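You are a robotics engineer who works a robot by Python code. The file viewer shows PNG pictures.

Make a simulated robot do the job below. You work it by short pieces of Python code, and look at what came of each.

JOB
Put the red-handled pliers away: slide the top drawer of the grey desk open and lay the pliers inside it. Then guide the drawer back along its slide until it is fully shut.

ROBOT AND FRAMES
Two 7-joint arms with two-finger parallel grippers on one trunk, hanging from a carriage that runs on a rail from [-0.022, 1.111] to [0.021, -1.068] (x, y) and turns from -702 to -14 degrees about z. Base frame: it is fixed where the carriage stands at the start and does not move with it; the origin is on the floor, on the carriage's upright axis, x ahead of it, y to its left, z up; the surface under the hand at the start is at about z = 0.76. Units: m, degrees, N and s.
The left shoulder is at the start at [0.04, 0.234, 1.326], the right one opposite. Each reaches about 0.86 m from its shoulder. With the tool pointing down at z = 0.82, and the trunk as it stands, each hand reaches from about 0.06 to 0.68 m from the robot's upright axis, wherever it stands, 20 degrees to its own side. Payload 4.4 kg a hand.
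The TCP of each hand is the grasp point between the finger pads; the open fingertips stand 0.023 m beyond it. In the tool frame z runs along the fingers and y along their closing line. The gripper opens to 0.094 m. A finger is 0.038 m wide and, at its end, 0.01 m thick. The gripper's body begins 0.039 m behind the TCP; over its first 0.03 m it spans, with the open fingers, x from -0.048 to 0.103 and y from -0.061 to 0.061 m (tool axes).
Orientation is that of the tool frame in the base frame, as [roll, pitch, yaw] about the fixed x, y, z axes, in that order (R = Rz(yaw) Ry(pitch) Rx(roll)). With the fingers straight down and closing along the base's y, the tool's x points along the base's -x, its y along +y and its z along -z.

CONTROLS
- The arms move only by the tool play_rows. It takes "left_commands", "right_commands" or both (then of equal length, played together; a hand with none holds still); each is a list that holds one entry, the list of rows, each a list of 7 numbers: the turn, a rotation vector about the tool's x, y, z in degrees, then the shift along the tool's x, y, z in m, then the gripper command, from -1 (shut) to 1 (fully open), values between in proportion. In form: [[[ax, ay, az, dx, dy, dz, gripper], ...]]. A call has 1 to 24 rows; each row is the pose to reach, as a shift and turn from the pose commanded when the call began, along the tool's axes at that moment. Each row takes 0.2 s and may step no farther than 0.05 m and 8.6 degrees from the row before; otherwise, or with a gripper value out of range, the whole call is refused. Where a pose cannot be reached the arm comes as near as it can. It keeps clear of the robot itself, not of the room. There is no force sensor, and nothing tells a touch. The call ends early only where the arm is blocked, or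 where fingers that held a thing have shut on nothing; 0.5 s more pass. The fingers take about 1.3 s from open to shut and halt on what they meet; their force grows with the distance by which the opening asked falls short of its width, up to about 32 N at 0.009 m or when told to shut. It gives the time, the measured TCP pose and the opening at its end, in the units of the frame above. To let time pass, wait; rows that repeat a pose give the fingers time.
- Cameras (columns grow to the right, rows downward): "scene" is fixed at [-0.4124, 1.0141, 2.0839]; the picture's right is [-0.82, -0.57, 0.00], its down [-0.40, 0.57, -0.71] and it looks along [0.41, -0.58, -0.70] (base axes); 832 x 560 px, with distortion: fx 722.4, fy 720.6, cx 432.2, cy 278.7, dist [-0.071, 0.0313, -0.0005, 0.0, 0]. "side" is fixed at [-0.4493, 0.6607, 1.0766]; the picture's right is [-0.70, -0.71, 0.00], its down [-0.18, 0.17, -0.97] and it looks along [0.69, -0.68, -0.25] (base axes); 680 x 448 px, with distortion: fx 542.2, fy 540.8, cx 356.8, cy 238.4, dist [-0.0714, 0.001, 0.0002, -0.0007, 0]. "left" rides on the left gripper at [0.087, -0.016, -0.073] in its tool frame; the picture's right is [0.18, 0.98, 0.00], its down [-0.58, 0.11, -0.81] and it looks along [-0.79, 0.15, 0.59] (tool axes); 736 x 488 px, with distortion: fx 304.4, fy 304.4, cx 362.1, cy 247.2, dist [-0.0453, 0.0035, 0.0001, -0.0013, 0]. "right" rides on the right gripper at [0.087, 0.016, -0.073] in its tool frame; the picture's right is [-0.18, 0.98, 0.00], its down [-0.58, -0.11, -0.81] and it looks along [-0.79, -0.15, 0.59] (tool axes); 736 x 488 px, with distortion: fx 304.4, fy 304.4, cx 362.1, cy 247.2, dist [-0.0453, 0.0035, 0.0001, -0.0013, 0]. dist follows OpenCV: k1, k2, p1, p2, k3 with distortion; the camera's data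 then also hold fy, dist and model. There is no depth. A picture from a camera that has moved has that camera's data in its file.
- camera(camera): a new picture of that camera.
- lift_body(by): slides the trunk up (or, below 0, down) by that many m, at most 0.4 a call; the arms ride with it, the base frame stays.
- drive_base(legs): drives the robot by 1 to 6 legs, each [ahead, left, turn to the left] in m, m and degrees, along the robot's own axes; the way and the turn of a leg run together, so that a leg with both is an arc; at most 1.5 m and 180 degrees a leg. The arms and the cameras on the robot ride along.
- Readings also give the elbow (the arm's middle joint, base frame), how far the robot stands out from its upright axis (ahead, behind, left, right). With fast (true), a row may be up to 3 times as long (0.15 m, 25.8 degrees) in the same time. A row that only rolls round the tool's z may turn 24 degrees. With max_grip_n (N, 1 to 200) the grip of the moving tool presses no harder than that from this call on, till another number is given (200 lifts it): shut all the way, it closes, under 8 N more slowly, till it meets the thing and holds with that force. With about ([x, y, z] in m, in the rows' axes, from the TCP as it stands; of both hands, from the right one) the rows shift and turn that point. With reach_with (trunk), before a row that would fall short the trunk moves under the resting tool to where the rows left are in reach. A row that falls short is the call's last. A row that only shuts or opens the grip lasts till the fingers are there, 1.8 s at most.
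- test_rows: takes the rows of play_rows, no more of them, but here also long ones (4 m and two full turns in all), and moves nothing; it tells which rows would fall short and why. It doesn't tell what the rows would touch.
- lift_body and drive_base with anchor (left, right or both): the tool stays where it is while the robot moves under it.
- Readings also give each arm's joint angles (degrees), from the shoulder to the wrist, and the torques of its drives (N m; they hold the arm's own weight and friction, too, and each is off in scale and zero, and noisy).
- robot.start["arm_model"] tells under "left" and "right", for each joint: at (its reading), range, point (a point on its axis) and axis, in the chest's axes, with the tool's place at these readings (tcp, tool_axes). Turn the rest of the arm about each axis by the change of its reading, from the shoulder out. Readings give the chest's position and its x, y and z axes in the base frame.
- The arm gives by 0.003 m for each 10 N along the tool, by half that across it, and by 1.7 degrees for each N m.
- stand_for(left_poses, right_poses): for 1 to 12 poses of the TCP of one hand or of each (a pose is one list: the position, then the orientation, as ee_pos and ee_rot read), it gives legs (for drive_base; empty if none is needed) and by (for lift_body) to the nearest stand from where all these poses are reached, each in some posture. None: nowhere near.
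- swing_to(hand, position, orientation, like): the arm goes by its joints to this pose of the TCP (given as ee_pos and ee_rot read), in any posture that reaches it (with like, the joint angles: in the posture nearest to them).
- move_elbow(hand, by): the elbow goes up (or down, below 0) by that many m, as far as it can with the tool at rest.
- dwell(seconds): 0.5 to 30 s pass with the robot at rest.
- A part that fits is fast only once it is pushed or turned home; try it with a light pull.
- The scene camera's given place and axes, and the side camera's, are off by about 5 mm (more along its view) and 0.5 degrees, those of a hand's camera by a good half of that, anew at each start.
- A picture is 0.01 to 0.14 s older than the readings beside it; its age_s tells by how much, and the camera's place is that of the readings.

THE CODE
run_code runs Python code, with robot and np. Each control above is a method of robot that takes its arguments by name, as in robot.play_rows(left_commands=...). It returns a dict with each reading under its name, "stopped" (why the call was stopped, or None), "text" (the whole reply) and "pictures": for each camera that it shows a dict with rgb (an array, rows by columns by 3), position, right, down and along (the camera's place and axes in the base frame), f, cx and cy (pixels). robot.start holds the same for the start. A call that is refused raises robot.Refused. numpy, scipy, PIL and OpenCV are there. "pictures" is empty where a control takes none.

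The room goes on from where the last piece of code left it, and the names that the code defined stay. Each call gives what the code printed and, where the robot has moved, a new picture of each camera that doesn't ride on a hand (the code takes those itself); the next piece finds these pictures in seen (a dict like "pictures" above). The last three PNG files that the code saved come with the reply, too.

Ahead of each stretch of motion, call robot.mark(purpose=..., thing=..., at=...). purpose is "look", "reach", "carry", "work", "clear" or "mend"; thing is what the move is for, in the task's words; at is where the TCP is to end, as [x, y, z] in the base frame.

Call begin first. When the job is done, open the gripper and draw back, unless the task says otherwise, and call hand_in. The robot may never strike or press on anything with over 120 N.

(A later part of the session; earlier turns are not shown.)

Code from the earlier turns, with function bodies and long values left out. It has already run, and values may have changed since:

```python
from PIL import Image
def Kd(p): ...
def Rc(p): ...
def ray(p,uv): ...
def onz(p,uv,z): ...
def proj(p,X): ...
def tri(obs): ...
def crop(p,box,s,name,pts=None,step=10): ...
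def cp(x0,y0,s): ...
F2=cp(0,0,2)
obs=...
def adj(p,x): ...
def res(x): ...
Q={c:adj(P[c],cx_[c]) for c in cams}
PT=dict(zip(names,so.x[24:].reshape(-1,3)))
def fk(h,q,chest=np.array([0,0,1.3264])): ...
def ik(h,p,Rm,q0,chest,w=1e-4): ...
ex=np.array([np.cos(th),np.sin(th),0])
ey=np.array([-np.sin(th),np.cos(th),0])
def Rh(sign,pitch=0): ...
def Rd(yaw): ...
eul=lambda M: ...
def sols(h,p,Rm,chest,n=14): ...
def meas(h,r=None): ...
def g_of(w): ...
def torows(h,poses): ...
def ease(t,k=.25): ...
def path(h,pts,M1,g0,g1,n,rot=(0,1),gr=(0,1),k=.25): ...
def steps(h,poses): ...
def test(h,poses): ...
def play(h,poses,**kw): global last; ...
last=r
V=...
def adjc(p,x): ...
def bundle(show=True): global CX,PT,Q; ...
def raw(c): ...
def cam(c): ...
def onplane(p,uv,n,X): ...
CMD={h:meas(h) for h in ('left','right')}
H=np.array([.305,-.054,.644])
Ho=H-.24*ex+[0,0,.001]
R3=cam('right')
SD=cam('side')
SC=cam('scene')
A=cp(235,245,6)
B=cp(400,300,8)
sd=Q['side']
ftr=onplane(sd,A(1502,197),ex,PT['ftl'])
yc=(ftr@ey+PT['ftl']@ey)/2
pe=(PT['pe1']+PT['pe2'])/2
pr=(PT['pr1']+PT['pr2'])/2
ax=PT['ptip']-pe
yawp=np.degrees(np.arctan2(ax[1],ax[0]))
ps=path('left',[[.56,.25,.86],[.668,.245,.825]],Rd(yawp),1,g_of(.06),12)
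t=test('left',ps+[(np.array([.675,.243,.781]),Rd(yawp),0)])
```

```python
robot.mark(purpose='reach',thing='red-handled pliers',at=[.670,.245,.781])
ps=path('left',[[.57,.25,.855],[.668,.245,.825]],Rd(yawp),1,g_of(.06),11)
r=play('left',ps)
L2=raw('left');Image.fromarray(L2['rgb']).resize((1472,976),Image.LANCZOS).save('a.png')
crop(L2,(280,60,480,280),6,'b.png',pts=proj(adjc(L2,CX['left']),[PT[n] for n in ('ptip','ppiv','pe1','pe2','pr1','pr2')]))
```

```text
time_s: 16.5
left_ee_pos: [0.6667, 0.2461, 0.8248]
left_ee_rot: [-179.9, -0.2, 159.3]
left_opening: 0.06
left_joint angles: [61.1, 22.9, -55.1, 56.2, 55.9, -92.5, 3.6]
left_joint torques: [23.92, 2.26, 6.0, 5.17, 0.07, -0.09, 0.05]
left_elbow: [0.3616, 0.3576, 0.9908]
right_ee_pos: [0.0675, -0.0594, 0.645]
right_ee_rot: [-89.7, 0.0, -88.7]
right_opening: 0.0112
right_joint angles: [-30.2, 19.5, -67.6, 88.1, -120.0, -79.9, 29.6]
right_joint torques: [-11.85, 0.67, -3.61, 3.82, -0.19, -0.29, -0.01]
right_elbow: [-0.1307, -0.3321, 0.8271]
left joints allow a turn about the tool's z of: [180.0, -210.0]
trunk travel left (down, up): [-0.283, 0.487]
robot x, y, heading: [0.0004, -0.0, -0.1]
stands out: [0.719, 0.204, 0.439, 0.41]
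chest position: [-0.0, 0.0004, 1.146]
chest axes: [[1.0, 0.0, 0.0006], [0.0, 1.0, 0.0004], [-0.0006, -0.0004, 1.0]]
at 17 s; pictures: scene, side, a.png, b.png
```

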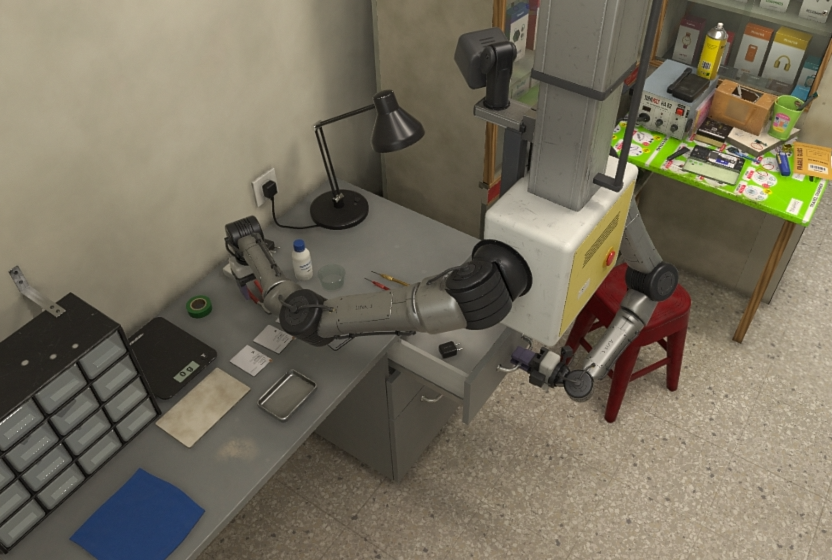

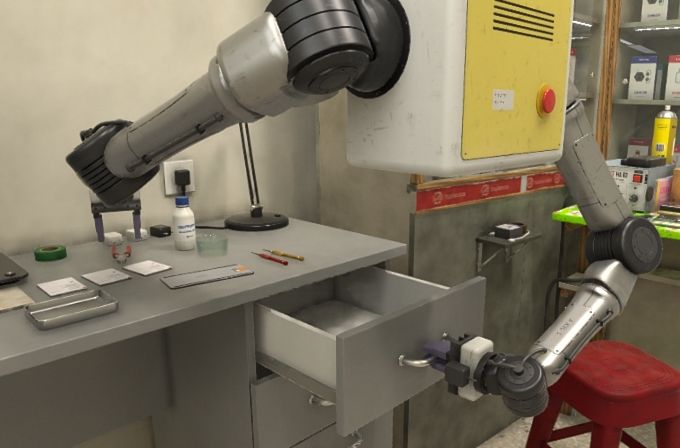

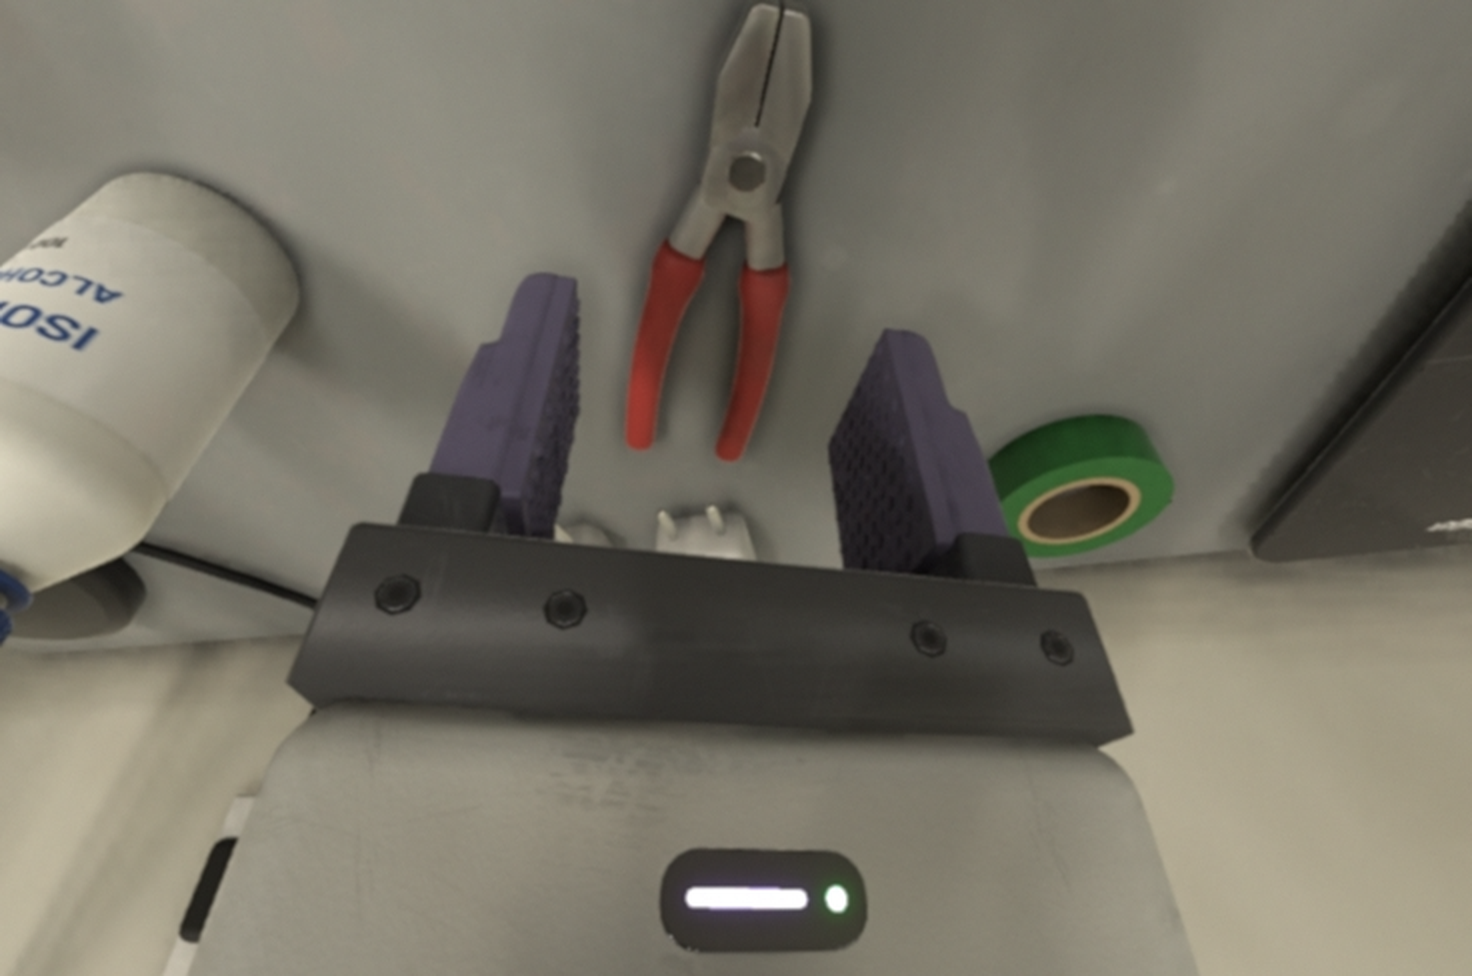

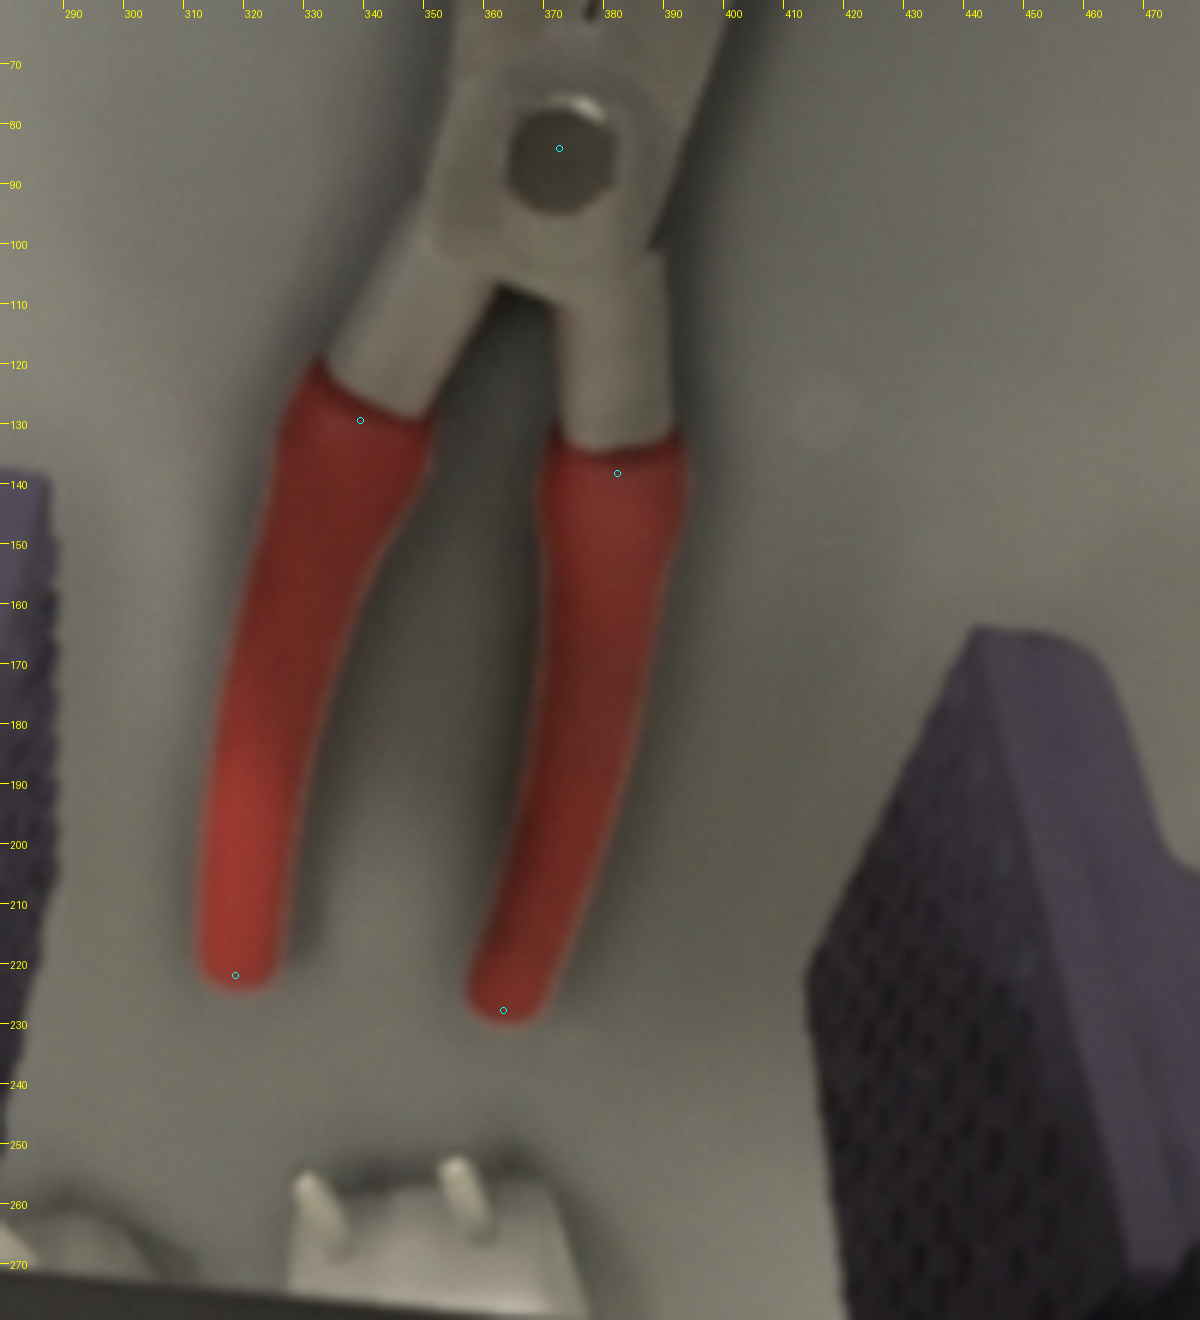

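```python
V['L2']=('left',L2);C=cp(280,60,6)
obs['pe1']['L2']=C(237,977);obs['pe2']['L2']=C(505,1010);obs['tape']['L2']=F2(1079,510);obs['ptip']['L2']=F2(782,8)
obs['pr1']['L2']=C(368,410);obs['pr2']['L2']=C(617,458)
bundle(False)
for n in ('ptip','ppiv','pe1','pe2','pr1','pr2','tape','b1a','b1c','sr','sy'):print(n,PT[n])
p0,M0=meas('left')
for u in [(655,262),(636,340),(627,410),(628,440),(789,280),(779,350),(758,420),(743,455),(746,172),(782,8)]:
    X=onz(Q['L2'],F2(*u),.7605);print(u,X,M0.T@(X-p0))
SC=cam('scene');crop(SC,(380,290,540,430),8,'b.png')
```

```text
16.194842739239675 220
scene [-0.0006  0.0006 -0.0019] [-0.5979 -0.2324  0.0222]
side [-0.0015  0.0003  0.0053] [-0.2089  0.394  -0.1309]
left [0.0013 0.0004 0.0002] [ 0.4802  0.3443 -0.0996]
right [ 0.0019 -0.001  -0.0027] [ 0.0138  0.1622 -0.0367]
ptip [0.612  0.268  0.7649]
ppiv [0.6391 0.2579 0.7637]
pe1 [0.7257 0.2083 0.7603]
pe2 [0.7361 0.2372 0.7608]
pr1 [0.659  0.2389 0.7619]
pr2 [0.6673 0.2584 0.7614]
tape [0.772  0.3582 0.7737]
b1a [0.5947 0.2196 0.76  ]
b1c [0.5067 0.2667 0.7589]
sr [0.5021 0.034  0.7584]
sy [0.5028 0.0041 0.7584]
(655, 262) [0.6601 0.2315 0.7605] [ 0.0008 -0.0159  0.0643]
(636, 340) [0.6827 0.2199 0.7605] [-0.0245 -0.0187  0.0642]
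(627, 410) [0.7089 0.2092 0.7605] [-0.0527 -0.0195  0.0642]
(628, 440) [0.7225 0.2054 0.7605] [-0.0668 -0.0182  0.0641]
(789, 280) [0.6709 0.264  0.7605] [0.0022 0.0183 0.0643]
(779, 350) [0.6932 0.2591 0.7605] [-0.0204  0.0216  0.0642]
(758, 420) [0.7205 0.2495 0.7605] [-0.0494  0.0223  0.0641]
(743, 455) [0.7368 0.2422 0.7605] [-0.0671  0.0212  0.064 ]
(746, 172) [0.6419 0.2571 0.7605] [0.0268 0.0017 0.0644]
(782, 8) [0.6131 0.2681 0.7605] [0.0577 0.0018 0.0645]
at 17 s; pictures: b.png
```

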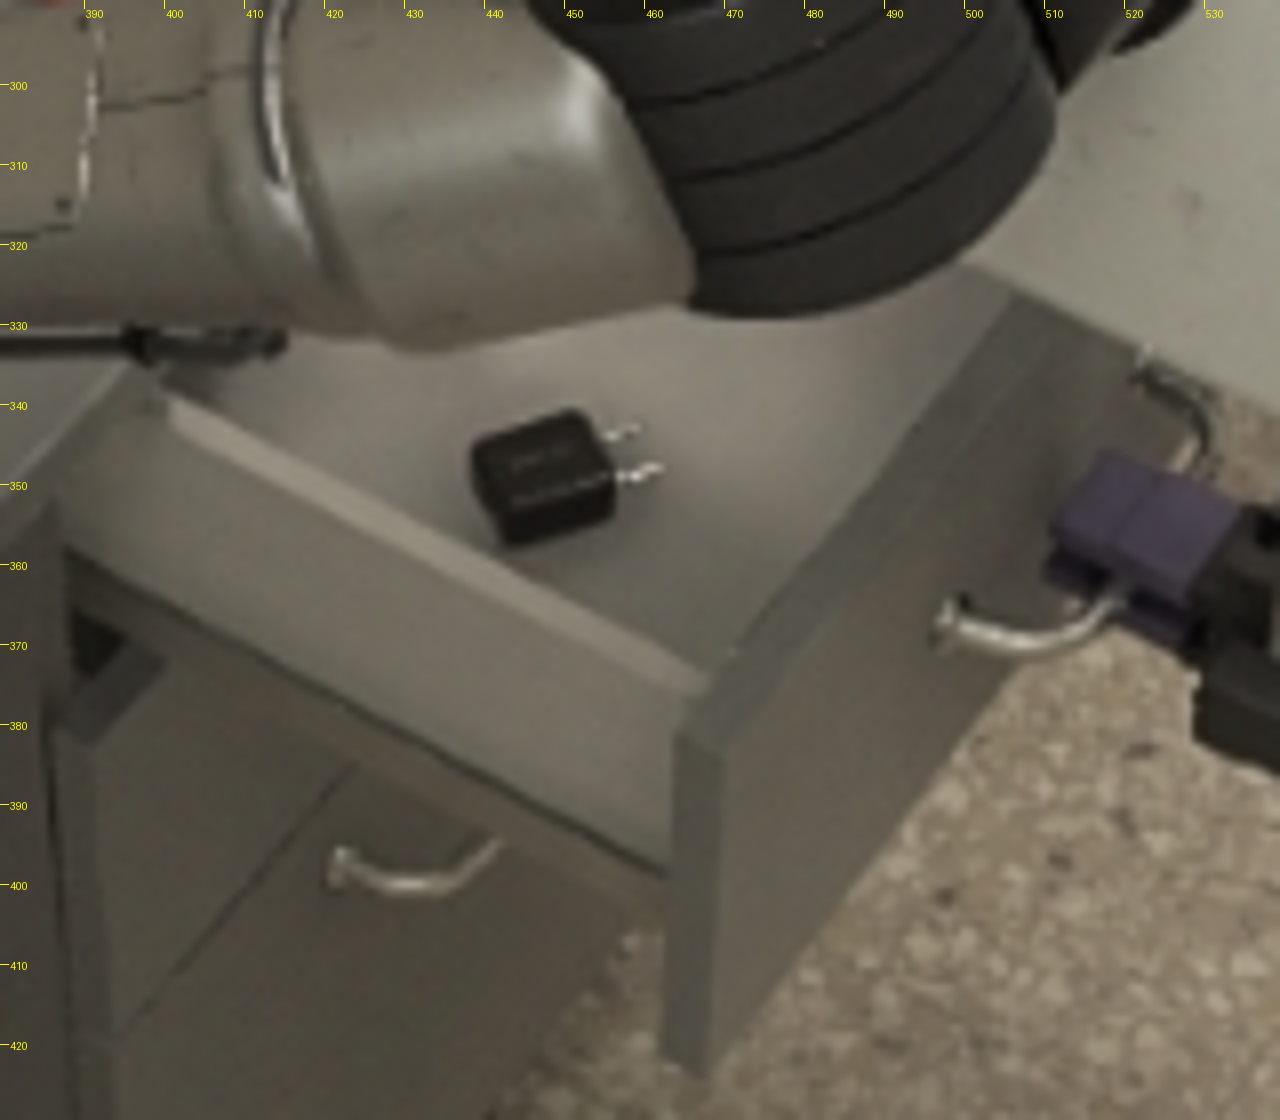

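```python
E=cp(380,290,8)
print('charger',[onz(SC,E(*u),z) for u,z in [((472,445),.61),((578,408),.61),((613,478),.61),((510,505),.61),((510,548),.588),((612,515),.588),((660,467),.6),((638,428),.6)]])
G=np.array([.669,.2466,.780])
robot.mark(purpose='reach',thing='red-handled pliers',at=G.tolist())
ps=path('left',[G],Rd(159.2),g_of(.06),g_of(.056),6,k=.35)+[(G,Rd(159.2),-1)]
r=play('left',ps)
Gm=meas('left')
L3=cam('left');Image.fromarray(L3['rgb']).resize((1472,976),Image.LANCZOS).save('a.png')
crop(cam('side'),(70,200,190,290),10,'b.png')
```

```text
charger [array([0.2828, 0.0098, 0.61  ]), array([ 0.2631, -0.0236,  0.61  ]), array([ 0.2368, -0.0053,  0.61  ]), array([0.2581, 0.0235, 0.61  ]), array([0.2577, 0.0238, 0.588 ]), array([ 0.238 , -0.0072,  0.588 ]), array([ 0.2311, -0.0251,  0.6   ]), array([ 0.2464, -0.0349,  0.6   ])]
time_s: 18.9
left_ee_pos: [0.6696, 0.2471, 0.7829]
left_ee_rot: [-180.0, -0.1, 159.3]
left_opening: 0.0376
left_joint angles: [59.1, 20.8, -55.5, 50.6, 54.3, -87.4, 1.0]
left_joint torques: [19.54, 0.85, 3.79, 3.88, 0.08, 0.28, 0.02]
left_elbow: [0.3563, 0.3428, 0.9801]
right_ee_pos: [0.0674, -0.0594, 0.645]
right_ee_rot: [-89.7, 0.0, -88.7]
right_opening: 0.0112
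right_joint angles: [-30.2, 19.5, -67.6, 88.1, -120.0, -79.9, 29.6]
right_joint torques: [-11.11, -0.14, -3.44, 3.98, -0.17, -0.11, -0.04]
right_elbow: [-0.1307, -0.3321, 0.8271]
left joints allow a turn about the tool's z of: [170.0, -180.0]
trunk travel left (down, up): [-0.283, 0.487]
robot x, y, heading: [0.0004, -0.0, -0.1]
stands out: [0.72, 0.204, 0.426, 0.409]
chest position: [0.0003, 0.0006, 1.146]
chest axes: [[1.0, 0.0, 0.0008], [0.0, 1.0, 0.0006], [-0.0008, -0.0006, 1.0]]
at 19 s; pictures: scene, side, a.png, b.png
```

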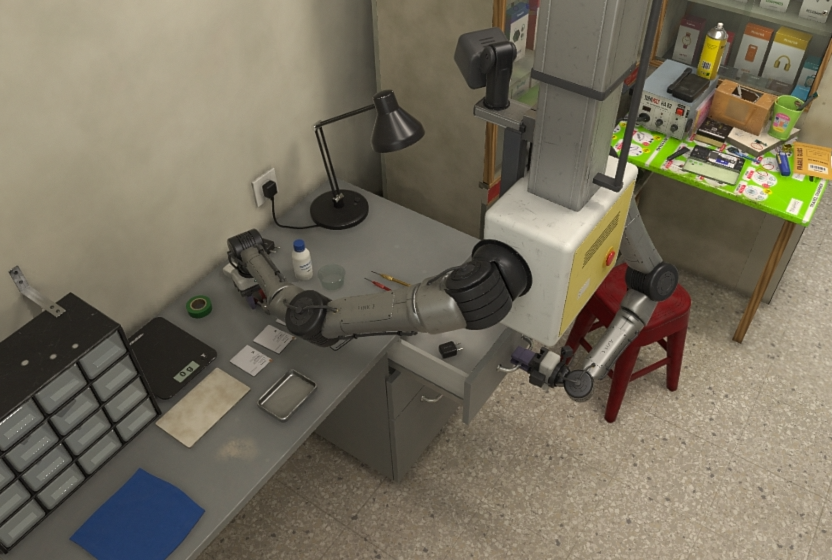

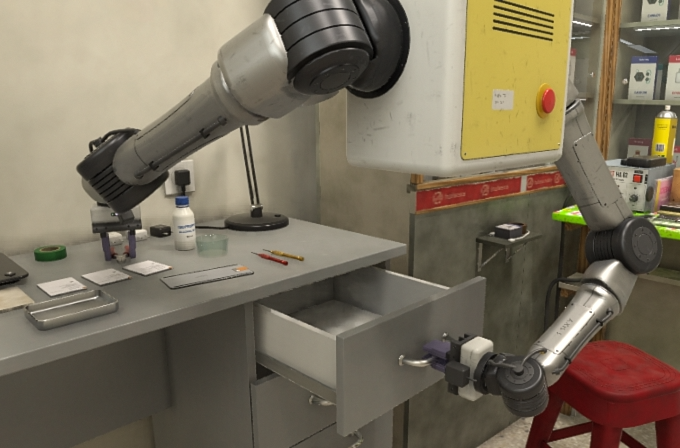

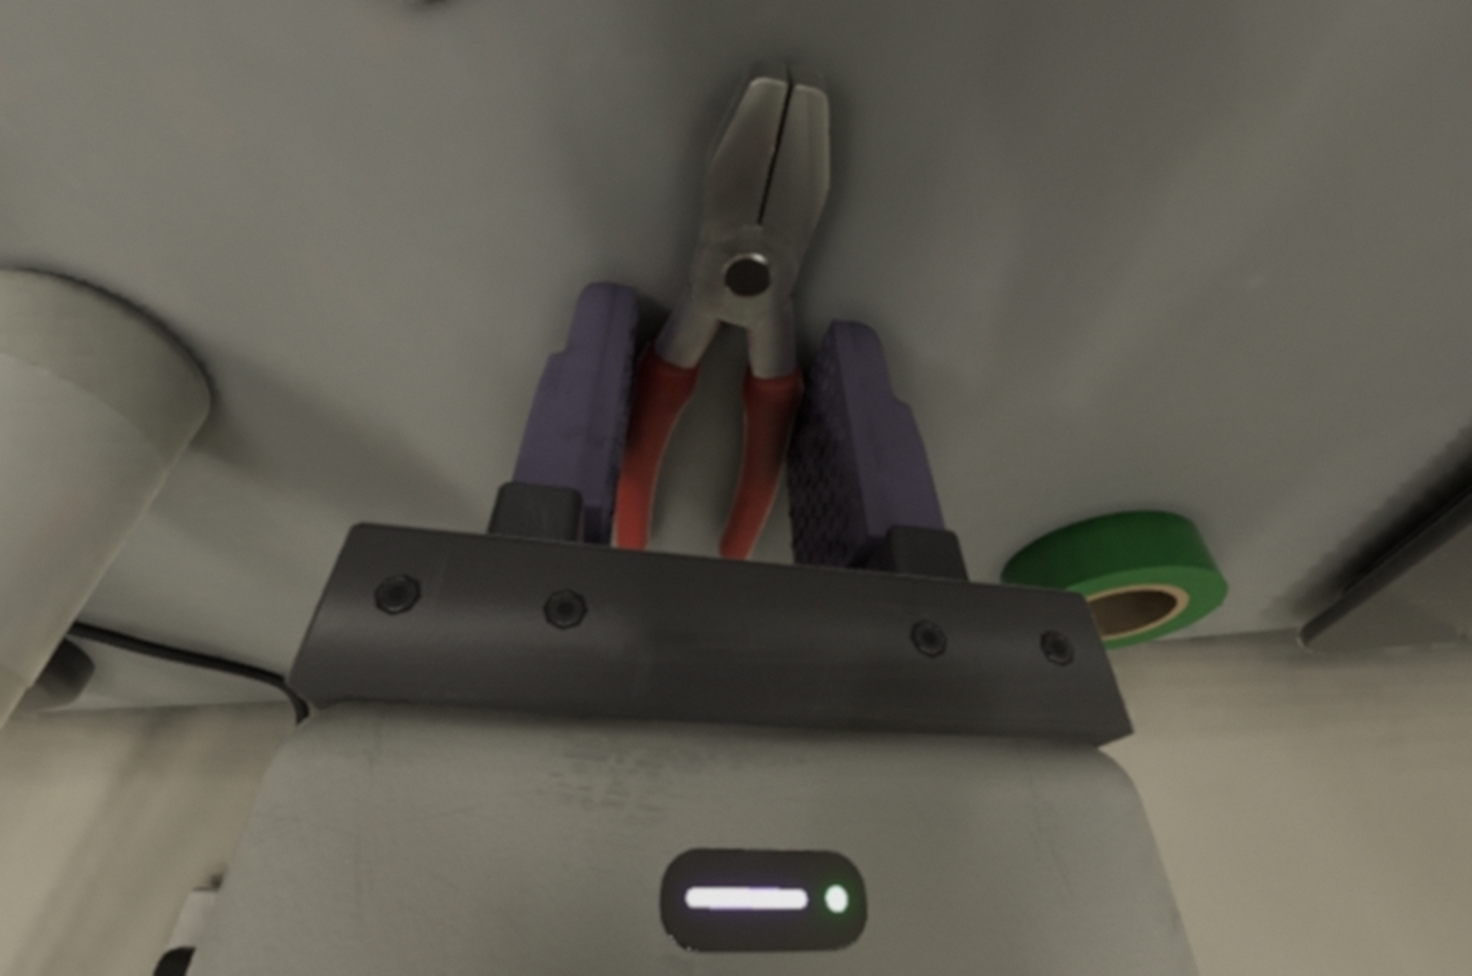

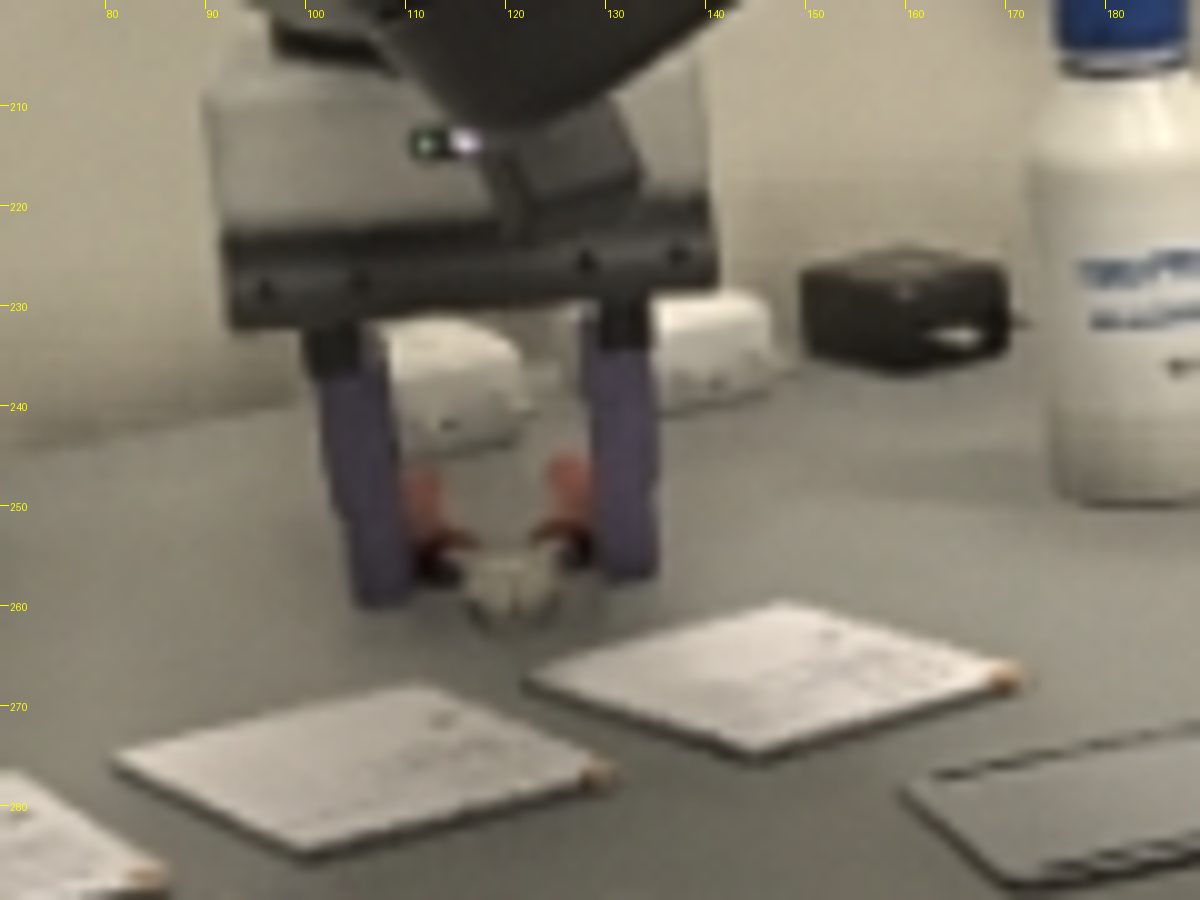

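```python
def dedge(e):
    dx=max(0,.320-e@ex);dz=max(0,e[2]-.76);return np.hypot(dx,dz)
for dz in (0,.06,.08,.10):
    ch=np.array([0,0,1.146+dz]);q=np.array(last['left_joint angles']);print('dz',dz)
    for p,y in [([.669,.247,.783+max(dz,.05)],159),([.55,.24,.86],150),([.45,.18,.85],135),([.33,.06,.84],112),([.25,-.05,.82],97),([.222,-.115,.77],91),([.222,-.115,.7],91),([.222,-.115,.615],91)]:
        q,e=ik('left',np.array(p),Rd(y),q,ch);el=fk('left',q,ch)[2][3];print(p,q.round(),round(e,4),el,round(dedge(el),3))
    q,e=ik('right',Ho,Rh(-1),np.array(last['right_joint angles']),ch);print('right',q.round(),e)
    q,e=ik('right',H,Rh(-1),q,ch);print('right shut',q.round(),e)
```

```text
dz 0
[0.669, 0.247, 0.8330000000000001] [ 62.  23. -55.  56.  56. -93.   3.] 0.0 [0.361  0.3568 0.9938] 0.234
[0.55, 0.24, 0.86] [  52.   37.  -53.   94.   61. -102.   14.] 0.0 [0.2986 0.4423 0.9696] 0.21
[0.45, 0.18, 0.85] [  47.   39.  -57.  114.   61. -104.   17.] 0.0 [0.2758 0.4489 0.947 ] 0.19
[0.33, 0.06, 0.84] [  45.   26.  -70.  128.   55. -111.   20.] 0.0 [0.2939 0.37   0.9044] 0.146
[0.25, -0.05, 0.82] [  43.    8.  -83.  123.   49. -113.   21.] 0.0 [0.2993 0.2549 0.8747] 0.116
[0.222, -0.115, 0.77] [  41.   -1.  -90.  111.   43. -106.   16.] 0.0 [0.2839 0.1984 0.8623] 0.107
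[0.222, -0.115, 0.7] [ 38.   1. -95. 103.  38. -97.  12.] 0.0 [0.2671 0.2085 0.8477] 0.1
[0.222, -0.115, 0.615] [ 34.   0. -99.  90.  33. -85.   8.] 0.0 [0.2443 0.2066 0.8318] 0.101
right [ -30.   19.  -68.   88. -120.  -80.   29.] 2.62098842004348e-07
right shut [ -11.   16.  -57.   89. -103.  -60.   23.] 2.4169667616986198e-05
dz 0.06
[0.669, 0.247, 0.843] [ 59.  21. -56.  50.  54. -87.   1.] 0.0 [0.3581 0.3428 1.0378] 0.278
[0.55, 0.24, 0.86] [ 48.  36. -56.  90.  57. -95.  11.] 0.0 [0.2884 0.4357 1.0085] 0.25
[0.45, 0.18, 0.85] [ 42.  38. -60. 109.  55. -97.  14.] 0.0 [0.2608 0.4455 0.9873] 0.233
[0.33, 0.06, 0.84] [  40.   27.  -74.  122.   47. -104.   15.] 0.0 [0.2699 0.3762 0.9447] 0.19
[0.25, -0.05, 0.82] [  38.   10.  -85.  118.   41. -106.   15.] 0.0 [0.2725 0.2688 0.9127] 0.158
[0.222, -0.115, 0.77] [  36.    1.  -92.  104.   36. -100.   10.] 0.0 [0.257  0.2085 0.9002] 0.152
[0.222, -0.115, 0.7] [ 33.   1. -95.  94.  32. -90.   7.] 0.0 [0.2395 0.2104 0.8884] 0.149
[0.222, -0.115, 0.615] [ 29.  -1. -98.  79.  29. -77.   3.] 0.0 [0.216  0.1965 0.8761] 0.153
right [ -26.   14.  -67.   72. -120.  -83.   39.] 1.6779855253552725e-05
right shut [  -7.   12.  -59.   74. -107.  -63.   34.] 1.961803460131543e-05
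dz 0.08
[0.669, 0.247, 0.863] [ 59.  21. -56.  50.  54. -87.   1.] 0.0 [0.3581 0.3428 1.0578] 0.298
[0.55, 0.24, 0.86] [ 47.  36. -56.  88.  56. -93.  11.] 0.0 [0.2855 0.4322 1.0216] 0.263
[0.45, 0.18, 0.85] [ 41.  38. -61. 108.  53. -95.  13.] 0.0 [0.2564 0.4432 1.0007] 0.247
[0.33, 0.06, 0.84] [  38.   27.  -74.  120.   45. -102.   14.] 0.0 [0.2623 0.3769 0.9586] 0.205
[0.25, -0.05, 0.82] [  36.   10.  -86.  115.   38. -104.   13.] 0.0 [0.2637 0.2719 0.9264] 0.174
[0.222, -0.115, 0.77] [ 34.   1. -92. 102.  34. -98.   9.] 0.0 [0.2481 0.2104 0.914 ] 0.168
[0.222, -0.115, 0.7] [ 31.   1. -95.  91.  31. -87.   5.] 0.0 [0.2306 0.2093 0.9031] 0.167
[0.222, -0.115, 0.615] [ 27.  -2. -97.  74.  28. -74.   1.] 0.0 [0.2069 0.1907 0.8921] 0.172
right [ -25.   12.  -67.   66. -120.  -85.   42.] 2.525860430482767e-05
right shut [  -6.   10.  -59.   68. -109.  -65.   39.] 1.856648942600289e-05
dz 0.1
[0.669, 0.247, 0.883] [ 59.  21. -56.  50.  54. -87.   1.] 0.0 [0.3581 0.3428 1.0778] 0.318
[0.55, 0.24, 0.86] [ 46.  35. -57.  86.  55. -91.  10.] 0.0 [0.283  0.4282 1.0348] 0.276
[0.45, 0.18, 0.85] [ 40.  37. -62. 105.  52. -93.  12.] 0.0 [0.2522 0.4404 1.0142] 0.261
[0.33, 0.06, 0.84] [ 37.  27. -75. 118.  43. -99.  12.] 0.0 [0.2551 0.3769 0.9728] 0.22
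[0.25, -0.05, 0.82] [  35.   11.  -86.  113.   36. -102.   11.] 0.0 [0.2552 0.2743 0.9405] 0.19
[0.222, -0.115, 0.77] [ 32.   1. -92.  99.  32. -95.   7.] 0.0 [0.2395 0.2115 0.9283] 0.185
[0.222, -0.115, 0.7] [ 29.   1. -95.  87.  29. -85.   4.] 0.0 [0.2219 0.2071 0.9183] 0.184
[0.222, -0.115, 0.615] [ 26.  -3. -97.  69.  27. -71.  -1.] 0.0 [0.1979 0.1832 0.9088] 0.19
right [ -23.   10.  -68.   59. -120.  -86.   46.] 3.682989009588271e-05
right shut [  -4.    8.  -60.   61. -110.  -66.   43.] 1.7788842451801868e-05
at 19 s; pictures: none, as the robot has not moved
```

```python
robot.mark(purpose='carry',thing='red-handled pliers',at=[.222,-.118,.616])
r=robot.lift_body(by=.07,anchor='right');last=r;print(r['text'])
CMD['left']=meas('left')
L4=cam('left');Image.fromarray(L4['rgb']).resize((1472,976),Image.LANCZOS).save('a.png')
ps=path('left',[[.48,.25,.86],[.30,.06,.85],[.222,-.118,.83],[.222,-.118,.765]],Rd(91.1),-1,-1,21,rot=(.1,.88))
t=test('left',ps+[(np.array([.222,-.118,.61]),Rd(91.1),-1)])
for p,M,g in ps: print(p,round(eul(M)[2]),p-.07*M[:,0])
```

```text
time_s: 20.5
left_ee_pos: [0.6674, 0.2472, 0.8497]
left_ee_rot: [-180.0, -0.1, 159.3]
left_opening: 0.0376
left_joint angles: [59.3, 21.0, -56.9, 50.5, 55.2, -86.6, 1.3]
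left_joint torques: [25.11, 1.39, 5.75, 4.88, 0.15, -0.03, -0.02]
left_elbow: [0.357, 0.3437, 1.0456]
right_ee_pos: [0.0671, -0.0594, 0.6449]
right_ee_rot: [-89.6, 0.1, -88.8]
right_opening: 0.0112
right_joint angles: [-25.7, 13.3, -67.1, 68.9, -120.4, -84.2, 40.9]
right_joint torques: [-11.56, 0.24, -2.95, 3.23, 0.08, -0.03, -0.11]
right_elbow: [-0.1097, -0.2935, 0.8764]
trunk travel left (down, up): [-0.353, 0.417]
robot x, y, heading: [0.0004, -0.0, -0.1]
stands out: [0.718, 0.182, 0.426, 0.374]
chest position: [0.0, 0.0002, 1.2169]
chest axes: [[1.0, 0.0, 0.0005], [0.0, 1.0, 0.0005], [-0.0005, -0.0005, 1.0]]
(np.float64(0.155), np.float64(5.55))
every row is in reach
[0.6634 0.2472 0.8499] 159 [0.7289 0.2225 0.8498]
[0.6514 0.2473 0.8506] 159 [0.7168 0.2225 0.8504]
[0.6313 0.2468 0.8516] 159 [0.6968 0.2221 0.8515]
[0.6033 0.2451 0.8529] 159 [0.6688 0.2203 0.8528]
[0.5675 0.2407 0.8544] 155 [0.6308 0.2109 0.8543]
[0.5265 0.2321 0.8557] 149 [0.5867 0.1964 0.8556]
[0.4864 0.219  0.8565] 144 [0.5429 0.1776 0.8564]
[0.4485 0.2008 0.8566] 138 [0.5007 0.1541 0.8565]
[0.4137 0.177  0.856 ] 133 [0.4612 0.1255 0.8559]
[0.3833 0.1479 0.8546] 127 [0.4255 0.092  0.8546]
[0.3553 0.1164 0.8527] 122 [0.392  0.0568 0.8527]
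[0.3289 0.0836 0.8505] 116 [0.3596 0.0207 0.8504]
[0.3045 0.0494 0.8477] 110 [ 0.3289 -0.0162  0.8477]
[0.2824 0.0136 0.8445] 105 [ 0.3004 -0.054   0.8444]
[ 0.2633 -0.0238  0.8406] 99 [ 0.2747 -0.0928  0.8406]
[ 0.2467 -0.0615  0.8337] 94 [ 0.2514 -0.1314  0.8336]
[ 0.2335 -0.0918  0.8194] 91 [ 0.2348 -0.1618  0.8194]
[ 0.2256 -0.1097  0.7995] 91 [ 0.227  -0.1797  0.7995]
[ 0.2227 -0.1165  0.7809] 91 [ 0.224  -0.1865  0.7809]
[ 0.222  -0.1179  0.769 ] 91 [ 0.2234 -0.1879  0.769 ]
[ 0.222 -0.118  0.765] 91 [ 0.2233 -0.188   0.765 ]
at 21 s; pictures: scene, side, a.png
```

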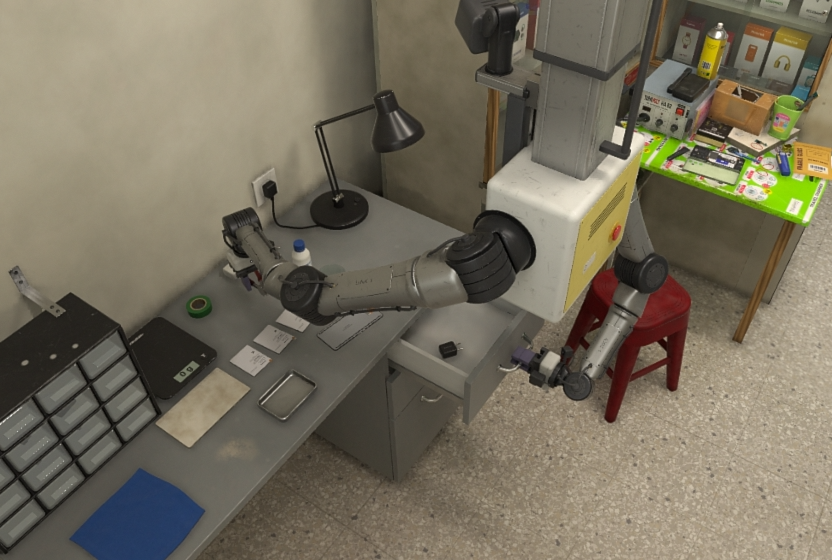

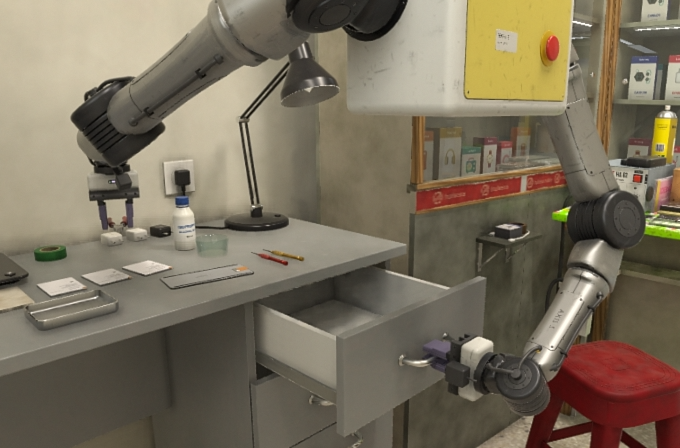

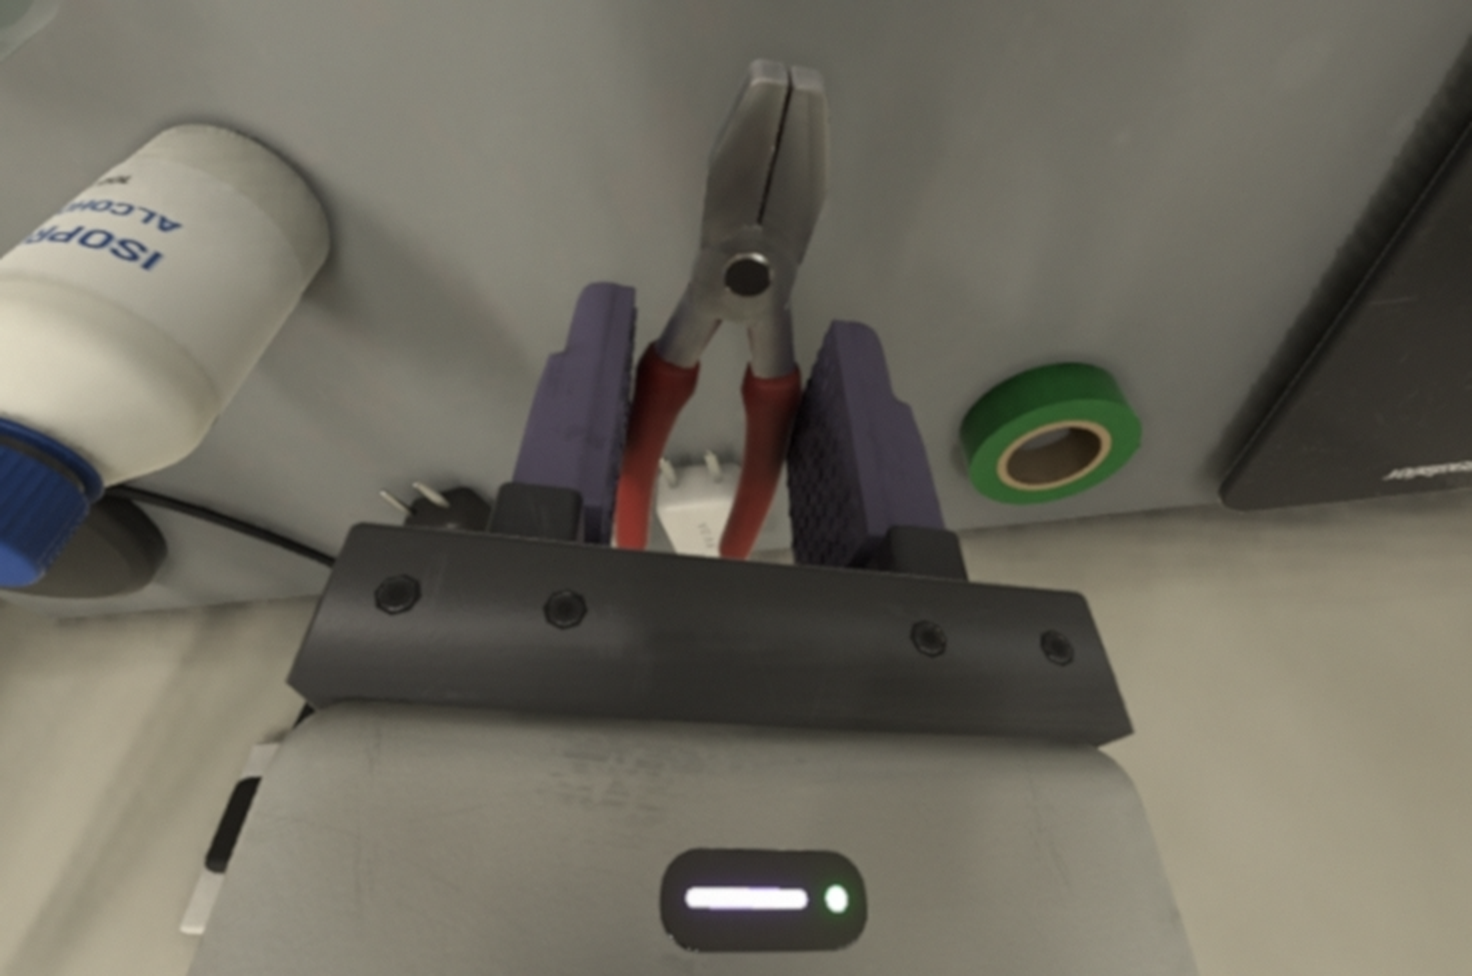

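```python
r=play('left',ps)
L5=raw('left');Image.fromarray(L5['rgb']).resize((1472,976),Image.LANCZOS).save('a.png')
```

```text
time_s: 25.1
left_ee_pos: [0.2216, -0.117, 0.7638]
left_ee_rot: [-179.9, 0.2, 91.0]
left_opening: 0.0376
left_joint angles: [39.5, 0.3, -97.2, 102.0, 39.3, -94.3, 13.9]
left_joint torques: [11.31, -7.82, 5.76, 6.8, 0.03, -0.1, 0.02]
left_elbow: [0.2761, 0.2041, 0.9239]
right_ee_pos: [0.0671, -0.0593, 0.6445]
right_ee_rot: [-89.8, 0.1, -88.8]
right_opening: 0.0112
right_joint angles: [-25.8, 13.4, -67.1, 69.4, -120.3, -84.0, 40.6]
right_joint torques: [-10.64, -0.53, -3.04, 3.15, -0.16, -0.3, 0.02]
right_elbow: [-0.1125, -0.294, 0.8788]
left joints allow a turn about the tool's z of: [220.0, -170.0]
trunk travel left (down, up): [-0.353, 0.417]
robot x, y, heading: [0.0004, -0.0, -0.1]
stands out: [0.353, 0.183, 0.293, 0.375]
chest position: [0.0002, 0.0005, 1.2162]
chest axes: [[1.0, 0.0, 0.0005], [0.0, 1.0, 0.0004], [-0.0005, -0.0004, 1.0]]
at 25 s; pictures: scene, side, a.png
```

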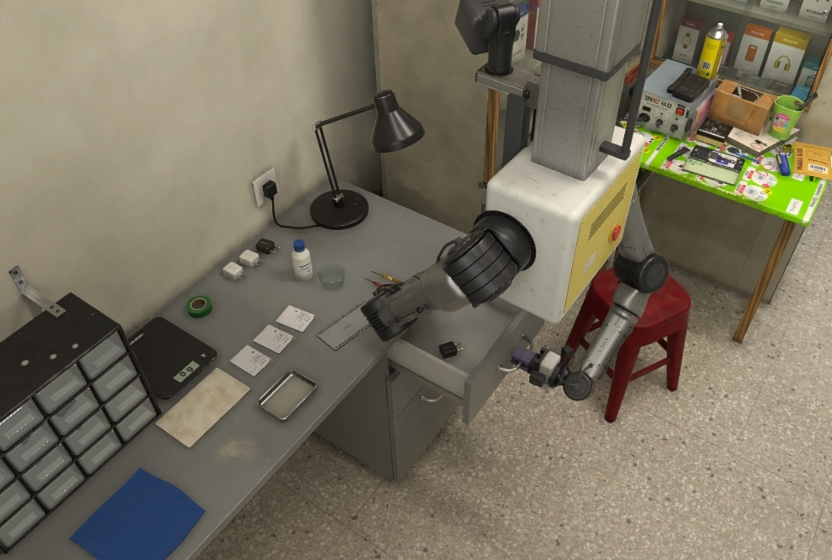

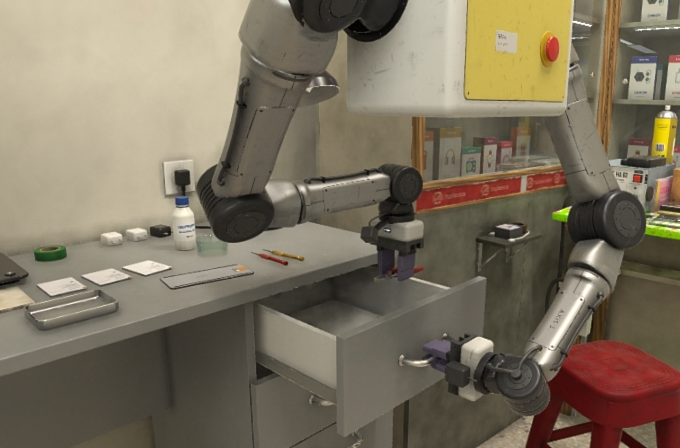

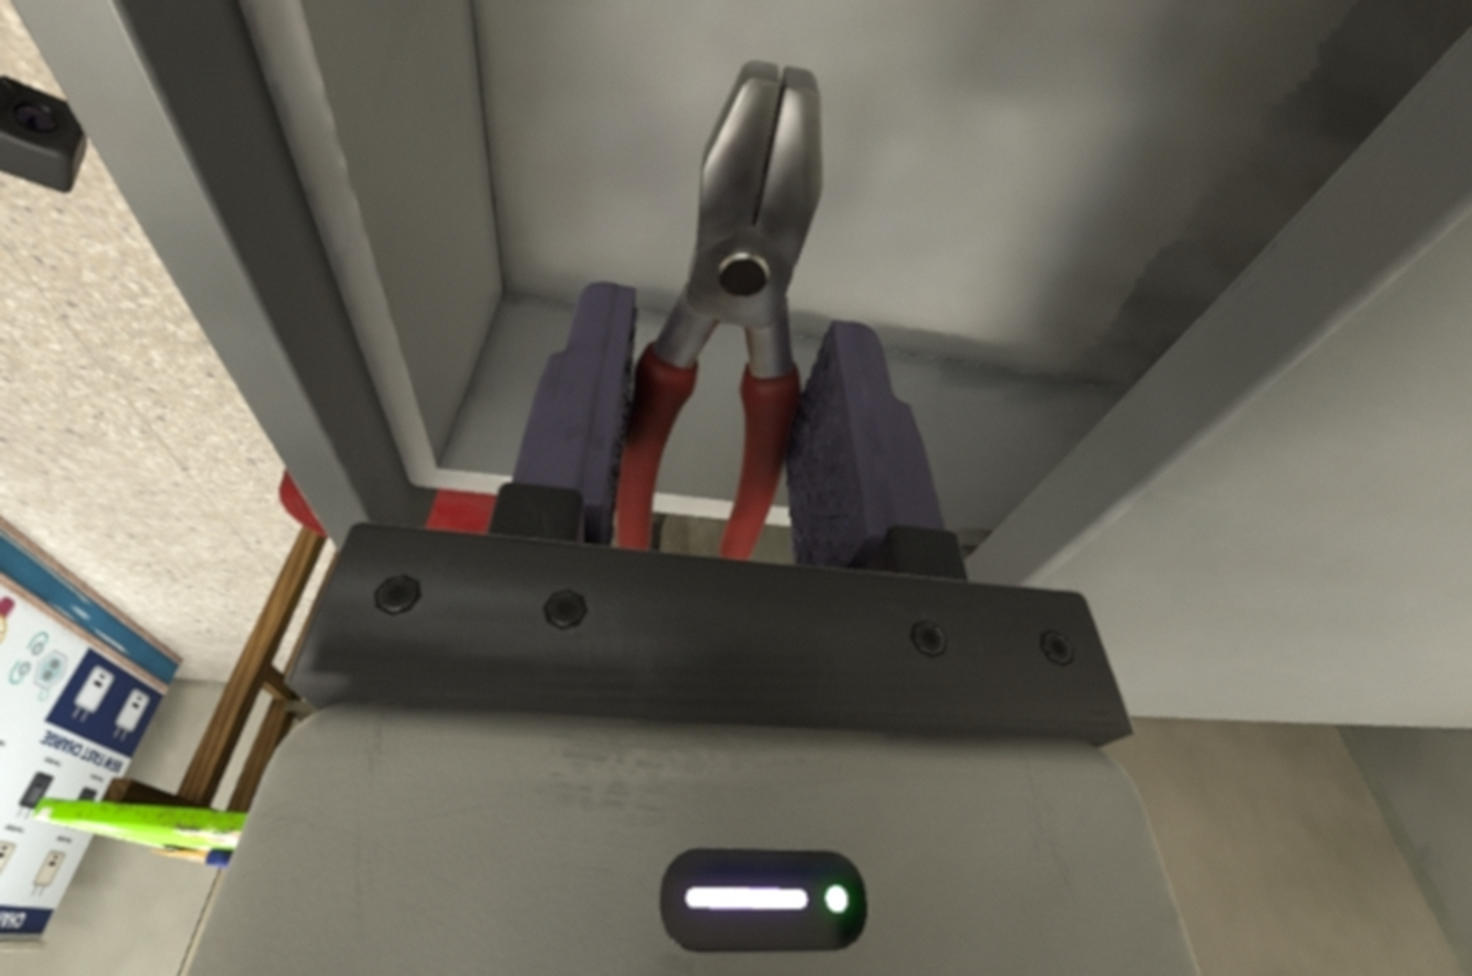

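```python
l5=adjc(L5,CX['left']);sd=Q['side']
# right wall inner top edge: seen by side and by L5
for z in (.695,.70,.705):
    print(z,'side',onz(sd,A(1100,218),z)@ey,'L5',[ (onz(l5,F2(*u),z)@ex).round(4) for u in [(437,467),(300,0)]],[ (onz(l5,F2(*u),z)@ey).round(4) for u in [(437,467),(690,496),(780,507)]])
for z in (.698,.70,.703):
    top=onz(l5,F2(437,467),z);o,v=ray(l5,F2(503,291))
    t=((top-o)[:2]@v[:2])/(v[:2]@v[:2]);print(top,o+v*t)
for z in (.585,.59,.595,.60):
    print(z,'side',[(onz(sd,A(*u),z)@ey).round(4) for u in [(595,326),(750,376),(880,420)]],'L5',[(onz(l5,F2(*u),z)@ey).round(4) for u in [(503,291),(900,354),(1100,386)]],[(onz(l5,F2(*u),z)@ex).round(4) for u in [(503,291),(470,0)]])
print('desk edge',[onz(l5,F2(*u),.758) for u in [(1025,580),(1470,192)]])
print('front top',[onz(l5,F2(*u),.729) for u in [(125,0),(365,500)]])
```

```text
0.695 side -0.22435180501946128 L5 [np.float64(0.1315), np.float64(0.1305)] [np.float64(-0.2246), np.float64(-0.225), np.float64(-0.2256)]
0.7 side -0.21262662672255836 L5 [np.float64(0.134), np.float64(0.1331)] [np.float64(-0.2179), np.float64(-0.2183), np.float64(-0.2188)]
0.705 side -0.2009014484256554 L5 [np.float64(0.1366), np.float64(0.1357)] [np.float64(-0.2112), np.float64(-0.2115), np.float64(-0.2121)]
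[ 0.1373 -0.2179  0.698 ] [ 0.1376 -0.2181  0.5909]
[ 0.1383 -0.2152  0.7   ] [ 0.1386 -0.2154  0.5944]
[ 0.1397 -0.2112  0.703 ] [ 0.1401 -0.2113  0.5997]
0.585 side [np.float64(-0.2206), np.float64(-0.2254), np.float64(-0.2276)] L5 [np.float64(-0.2252), np.float64(-0.2262), np.float64(-0.2252)] [np.float64(0.1316), np.float64(0.1309)]
0.59 side [np.float64(-0.2116), np.float64(-0.2163), np.float64(-0.2184)] L5 [np.float64(-0.2214), np.float64(-0.2224), np.float64(-0.2214)] [np.float64(0.1331), np.float64(0.1324)]
0.595 side [np.float64(-0.2025), np.float64(-0.2072), np.float64(-0.2093)] L5 [np.float64(-0.2176), np.float64(-0.2186), np.float64(-0.2176)] [np.float64(0.1345), np.float64(0.1338)]
0.6 side [np.float64(-0.1934), np.float64(-0.1981), np.float64(-0.2002)] L5 [np.float64(-0.2138), np.float64(-0.2147), np.float64(-0.2138)] [np.float64(0.1359), np.float64(0.1353)]
desk edge [array([ 0.315 , -0.1552,  0.758 ]), array([ 0.3128, -0.0447,  0.758 ])]
front top [array([ 0.1235, -0.0708,  0.729 ]), array([ 0.1277, -0.1974,  0.729 ])]
at 25 s; pictures: none, as the robot has not moved
```

```python
Pl=np.array([.224,-.118,.614])
robot.mark(purpose='carry',thing='red-handled pliers',at=Pl.tolist())
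ps=path('left',[Pl],Rd(91.1),-1,-1,12,k=.4)
r=play('left',ps)
L6=cam('left');Image.fromarray(L6['rgb']).resize((1472,976),Image.LANCZOS).save('a.png')
```

```text
time_s: 28.1
left_ee_pos: [0.2237, -0.1188, 0.6138]
left_ee_rot: [-179.9, 0.2, 91.0]
left_opening: 0.0376
left_joint angles: [31.8, -2.7, -102.9, 75.5, 33.2, -72.9, 5.4]
left_joint torques: [10.43, -8.93, 4.77, 6.51, 0.11, -0.03, 0.01]
left_elbow: [0.2323, 0.1861, 0.8942]
right_ee_pos: [0.067, -0.0593, 0.6445]
right_ee_rot: [-89.8, 0.1, -88.8]
right_opening: 0.0112
right_joint angles: [-25.8, 13.4, -67.1, 69.3, -120.3, -84.0, 40.6]
right_joint torques: [-10.22, -0.59, -3.27, 3.51, -0.14, -0.18, 0.02]
right_elbow: [-0.1065, -0.294, 0.8752]
left joints allow a turn about the tool's z of: [200.0, -170.0]
trunk travel left (down, up): [-0.353, 0.417]
robot x, y, heading: [0.0004, -0.0, -0.1]
stands out: [0.306, 0.183, 0.295, 0.375]
chest position: [0.0, 0.0003, 1.2163]
chest axes: [[1.0, 0.0, 0.0003], [0.0, 1.0, 0.0002], [-0.0003, -0.0002, 1.0]]
at 28 s; pictures: scene, side, a.png
```

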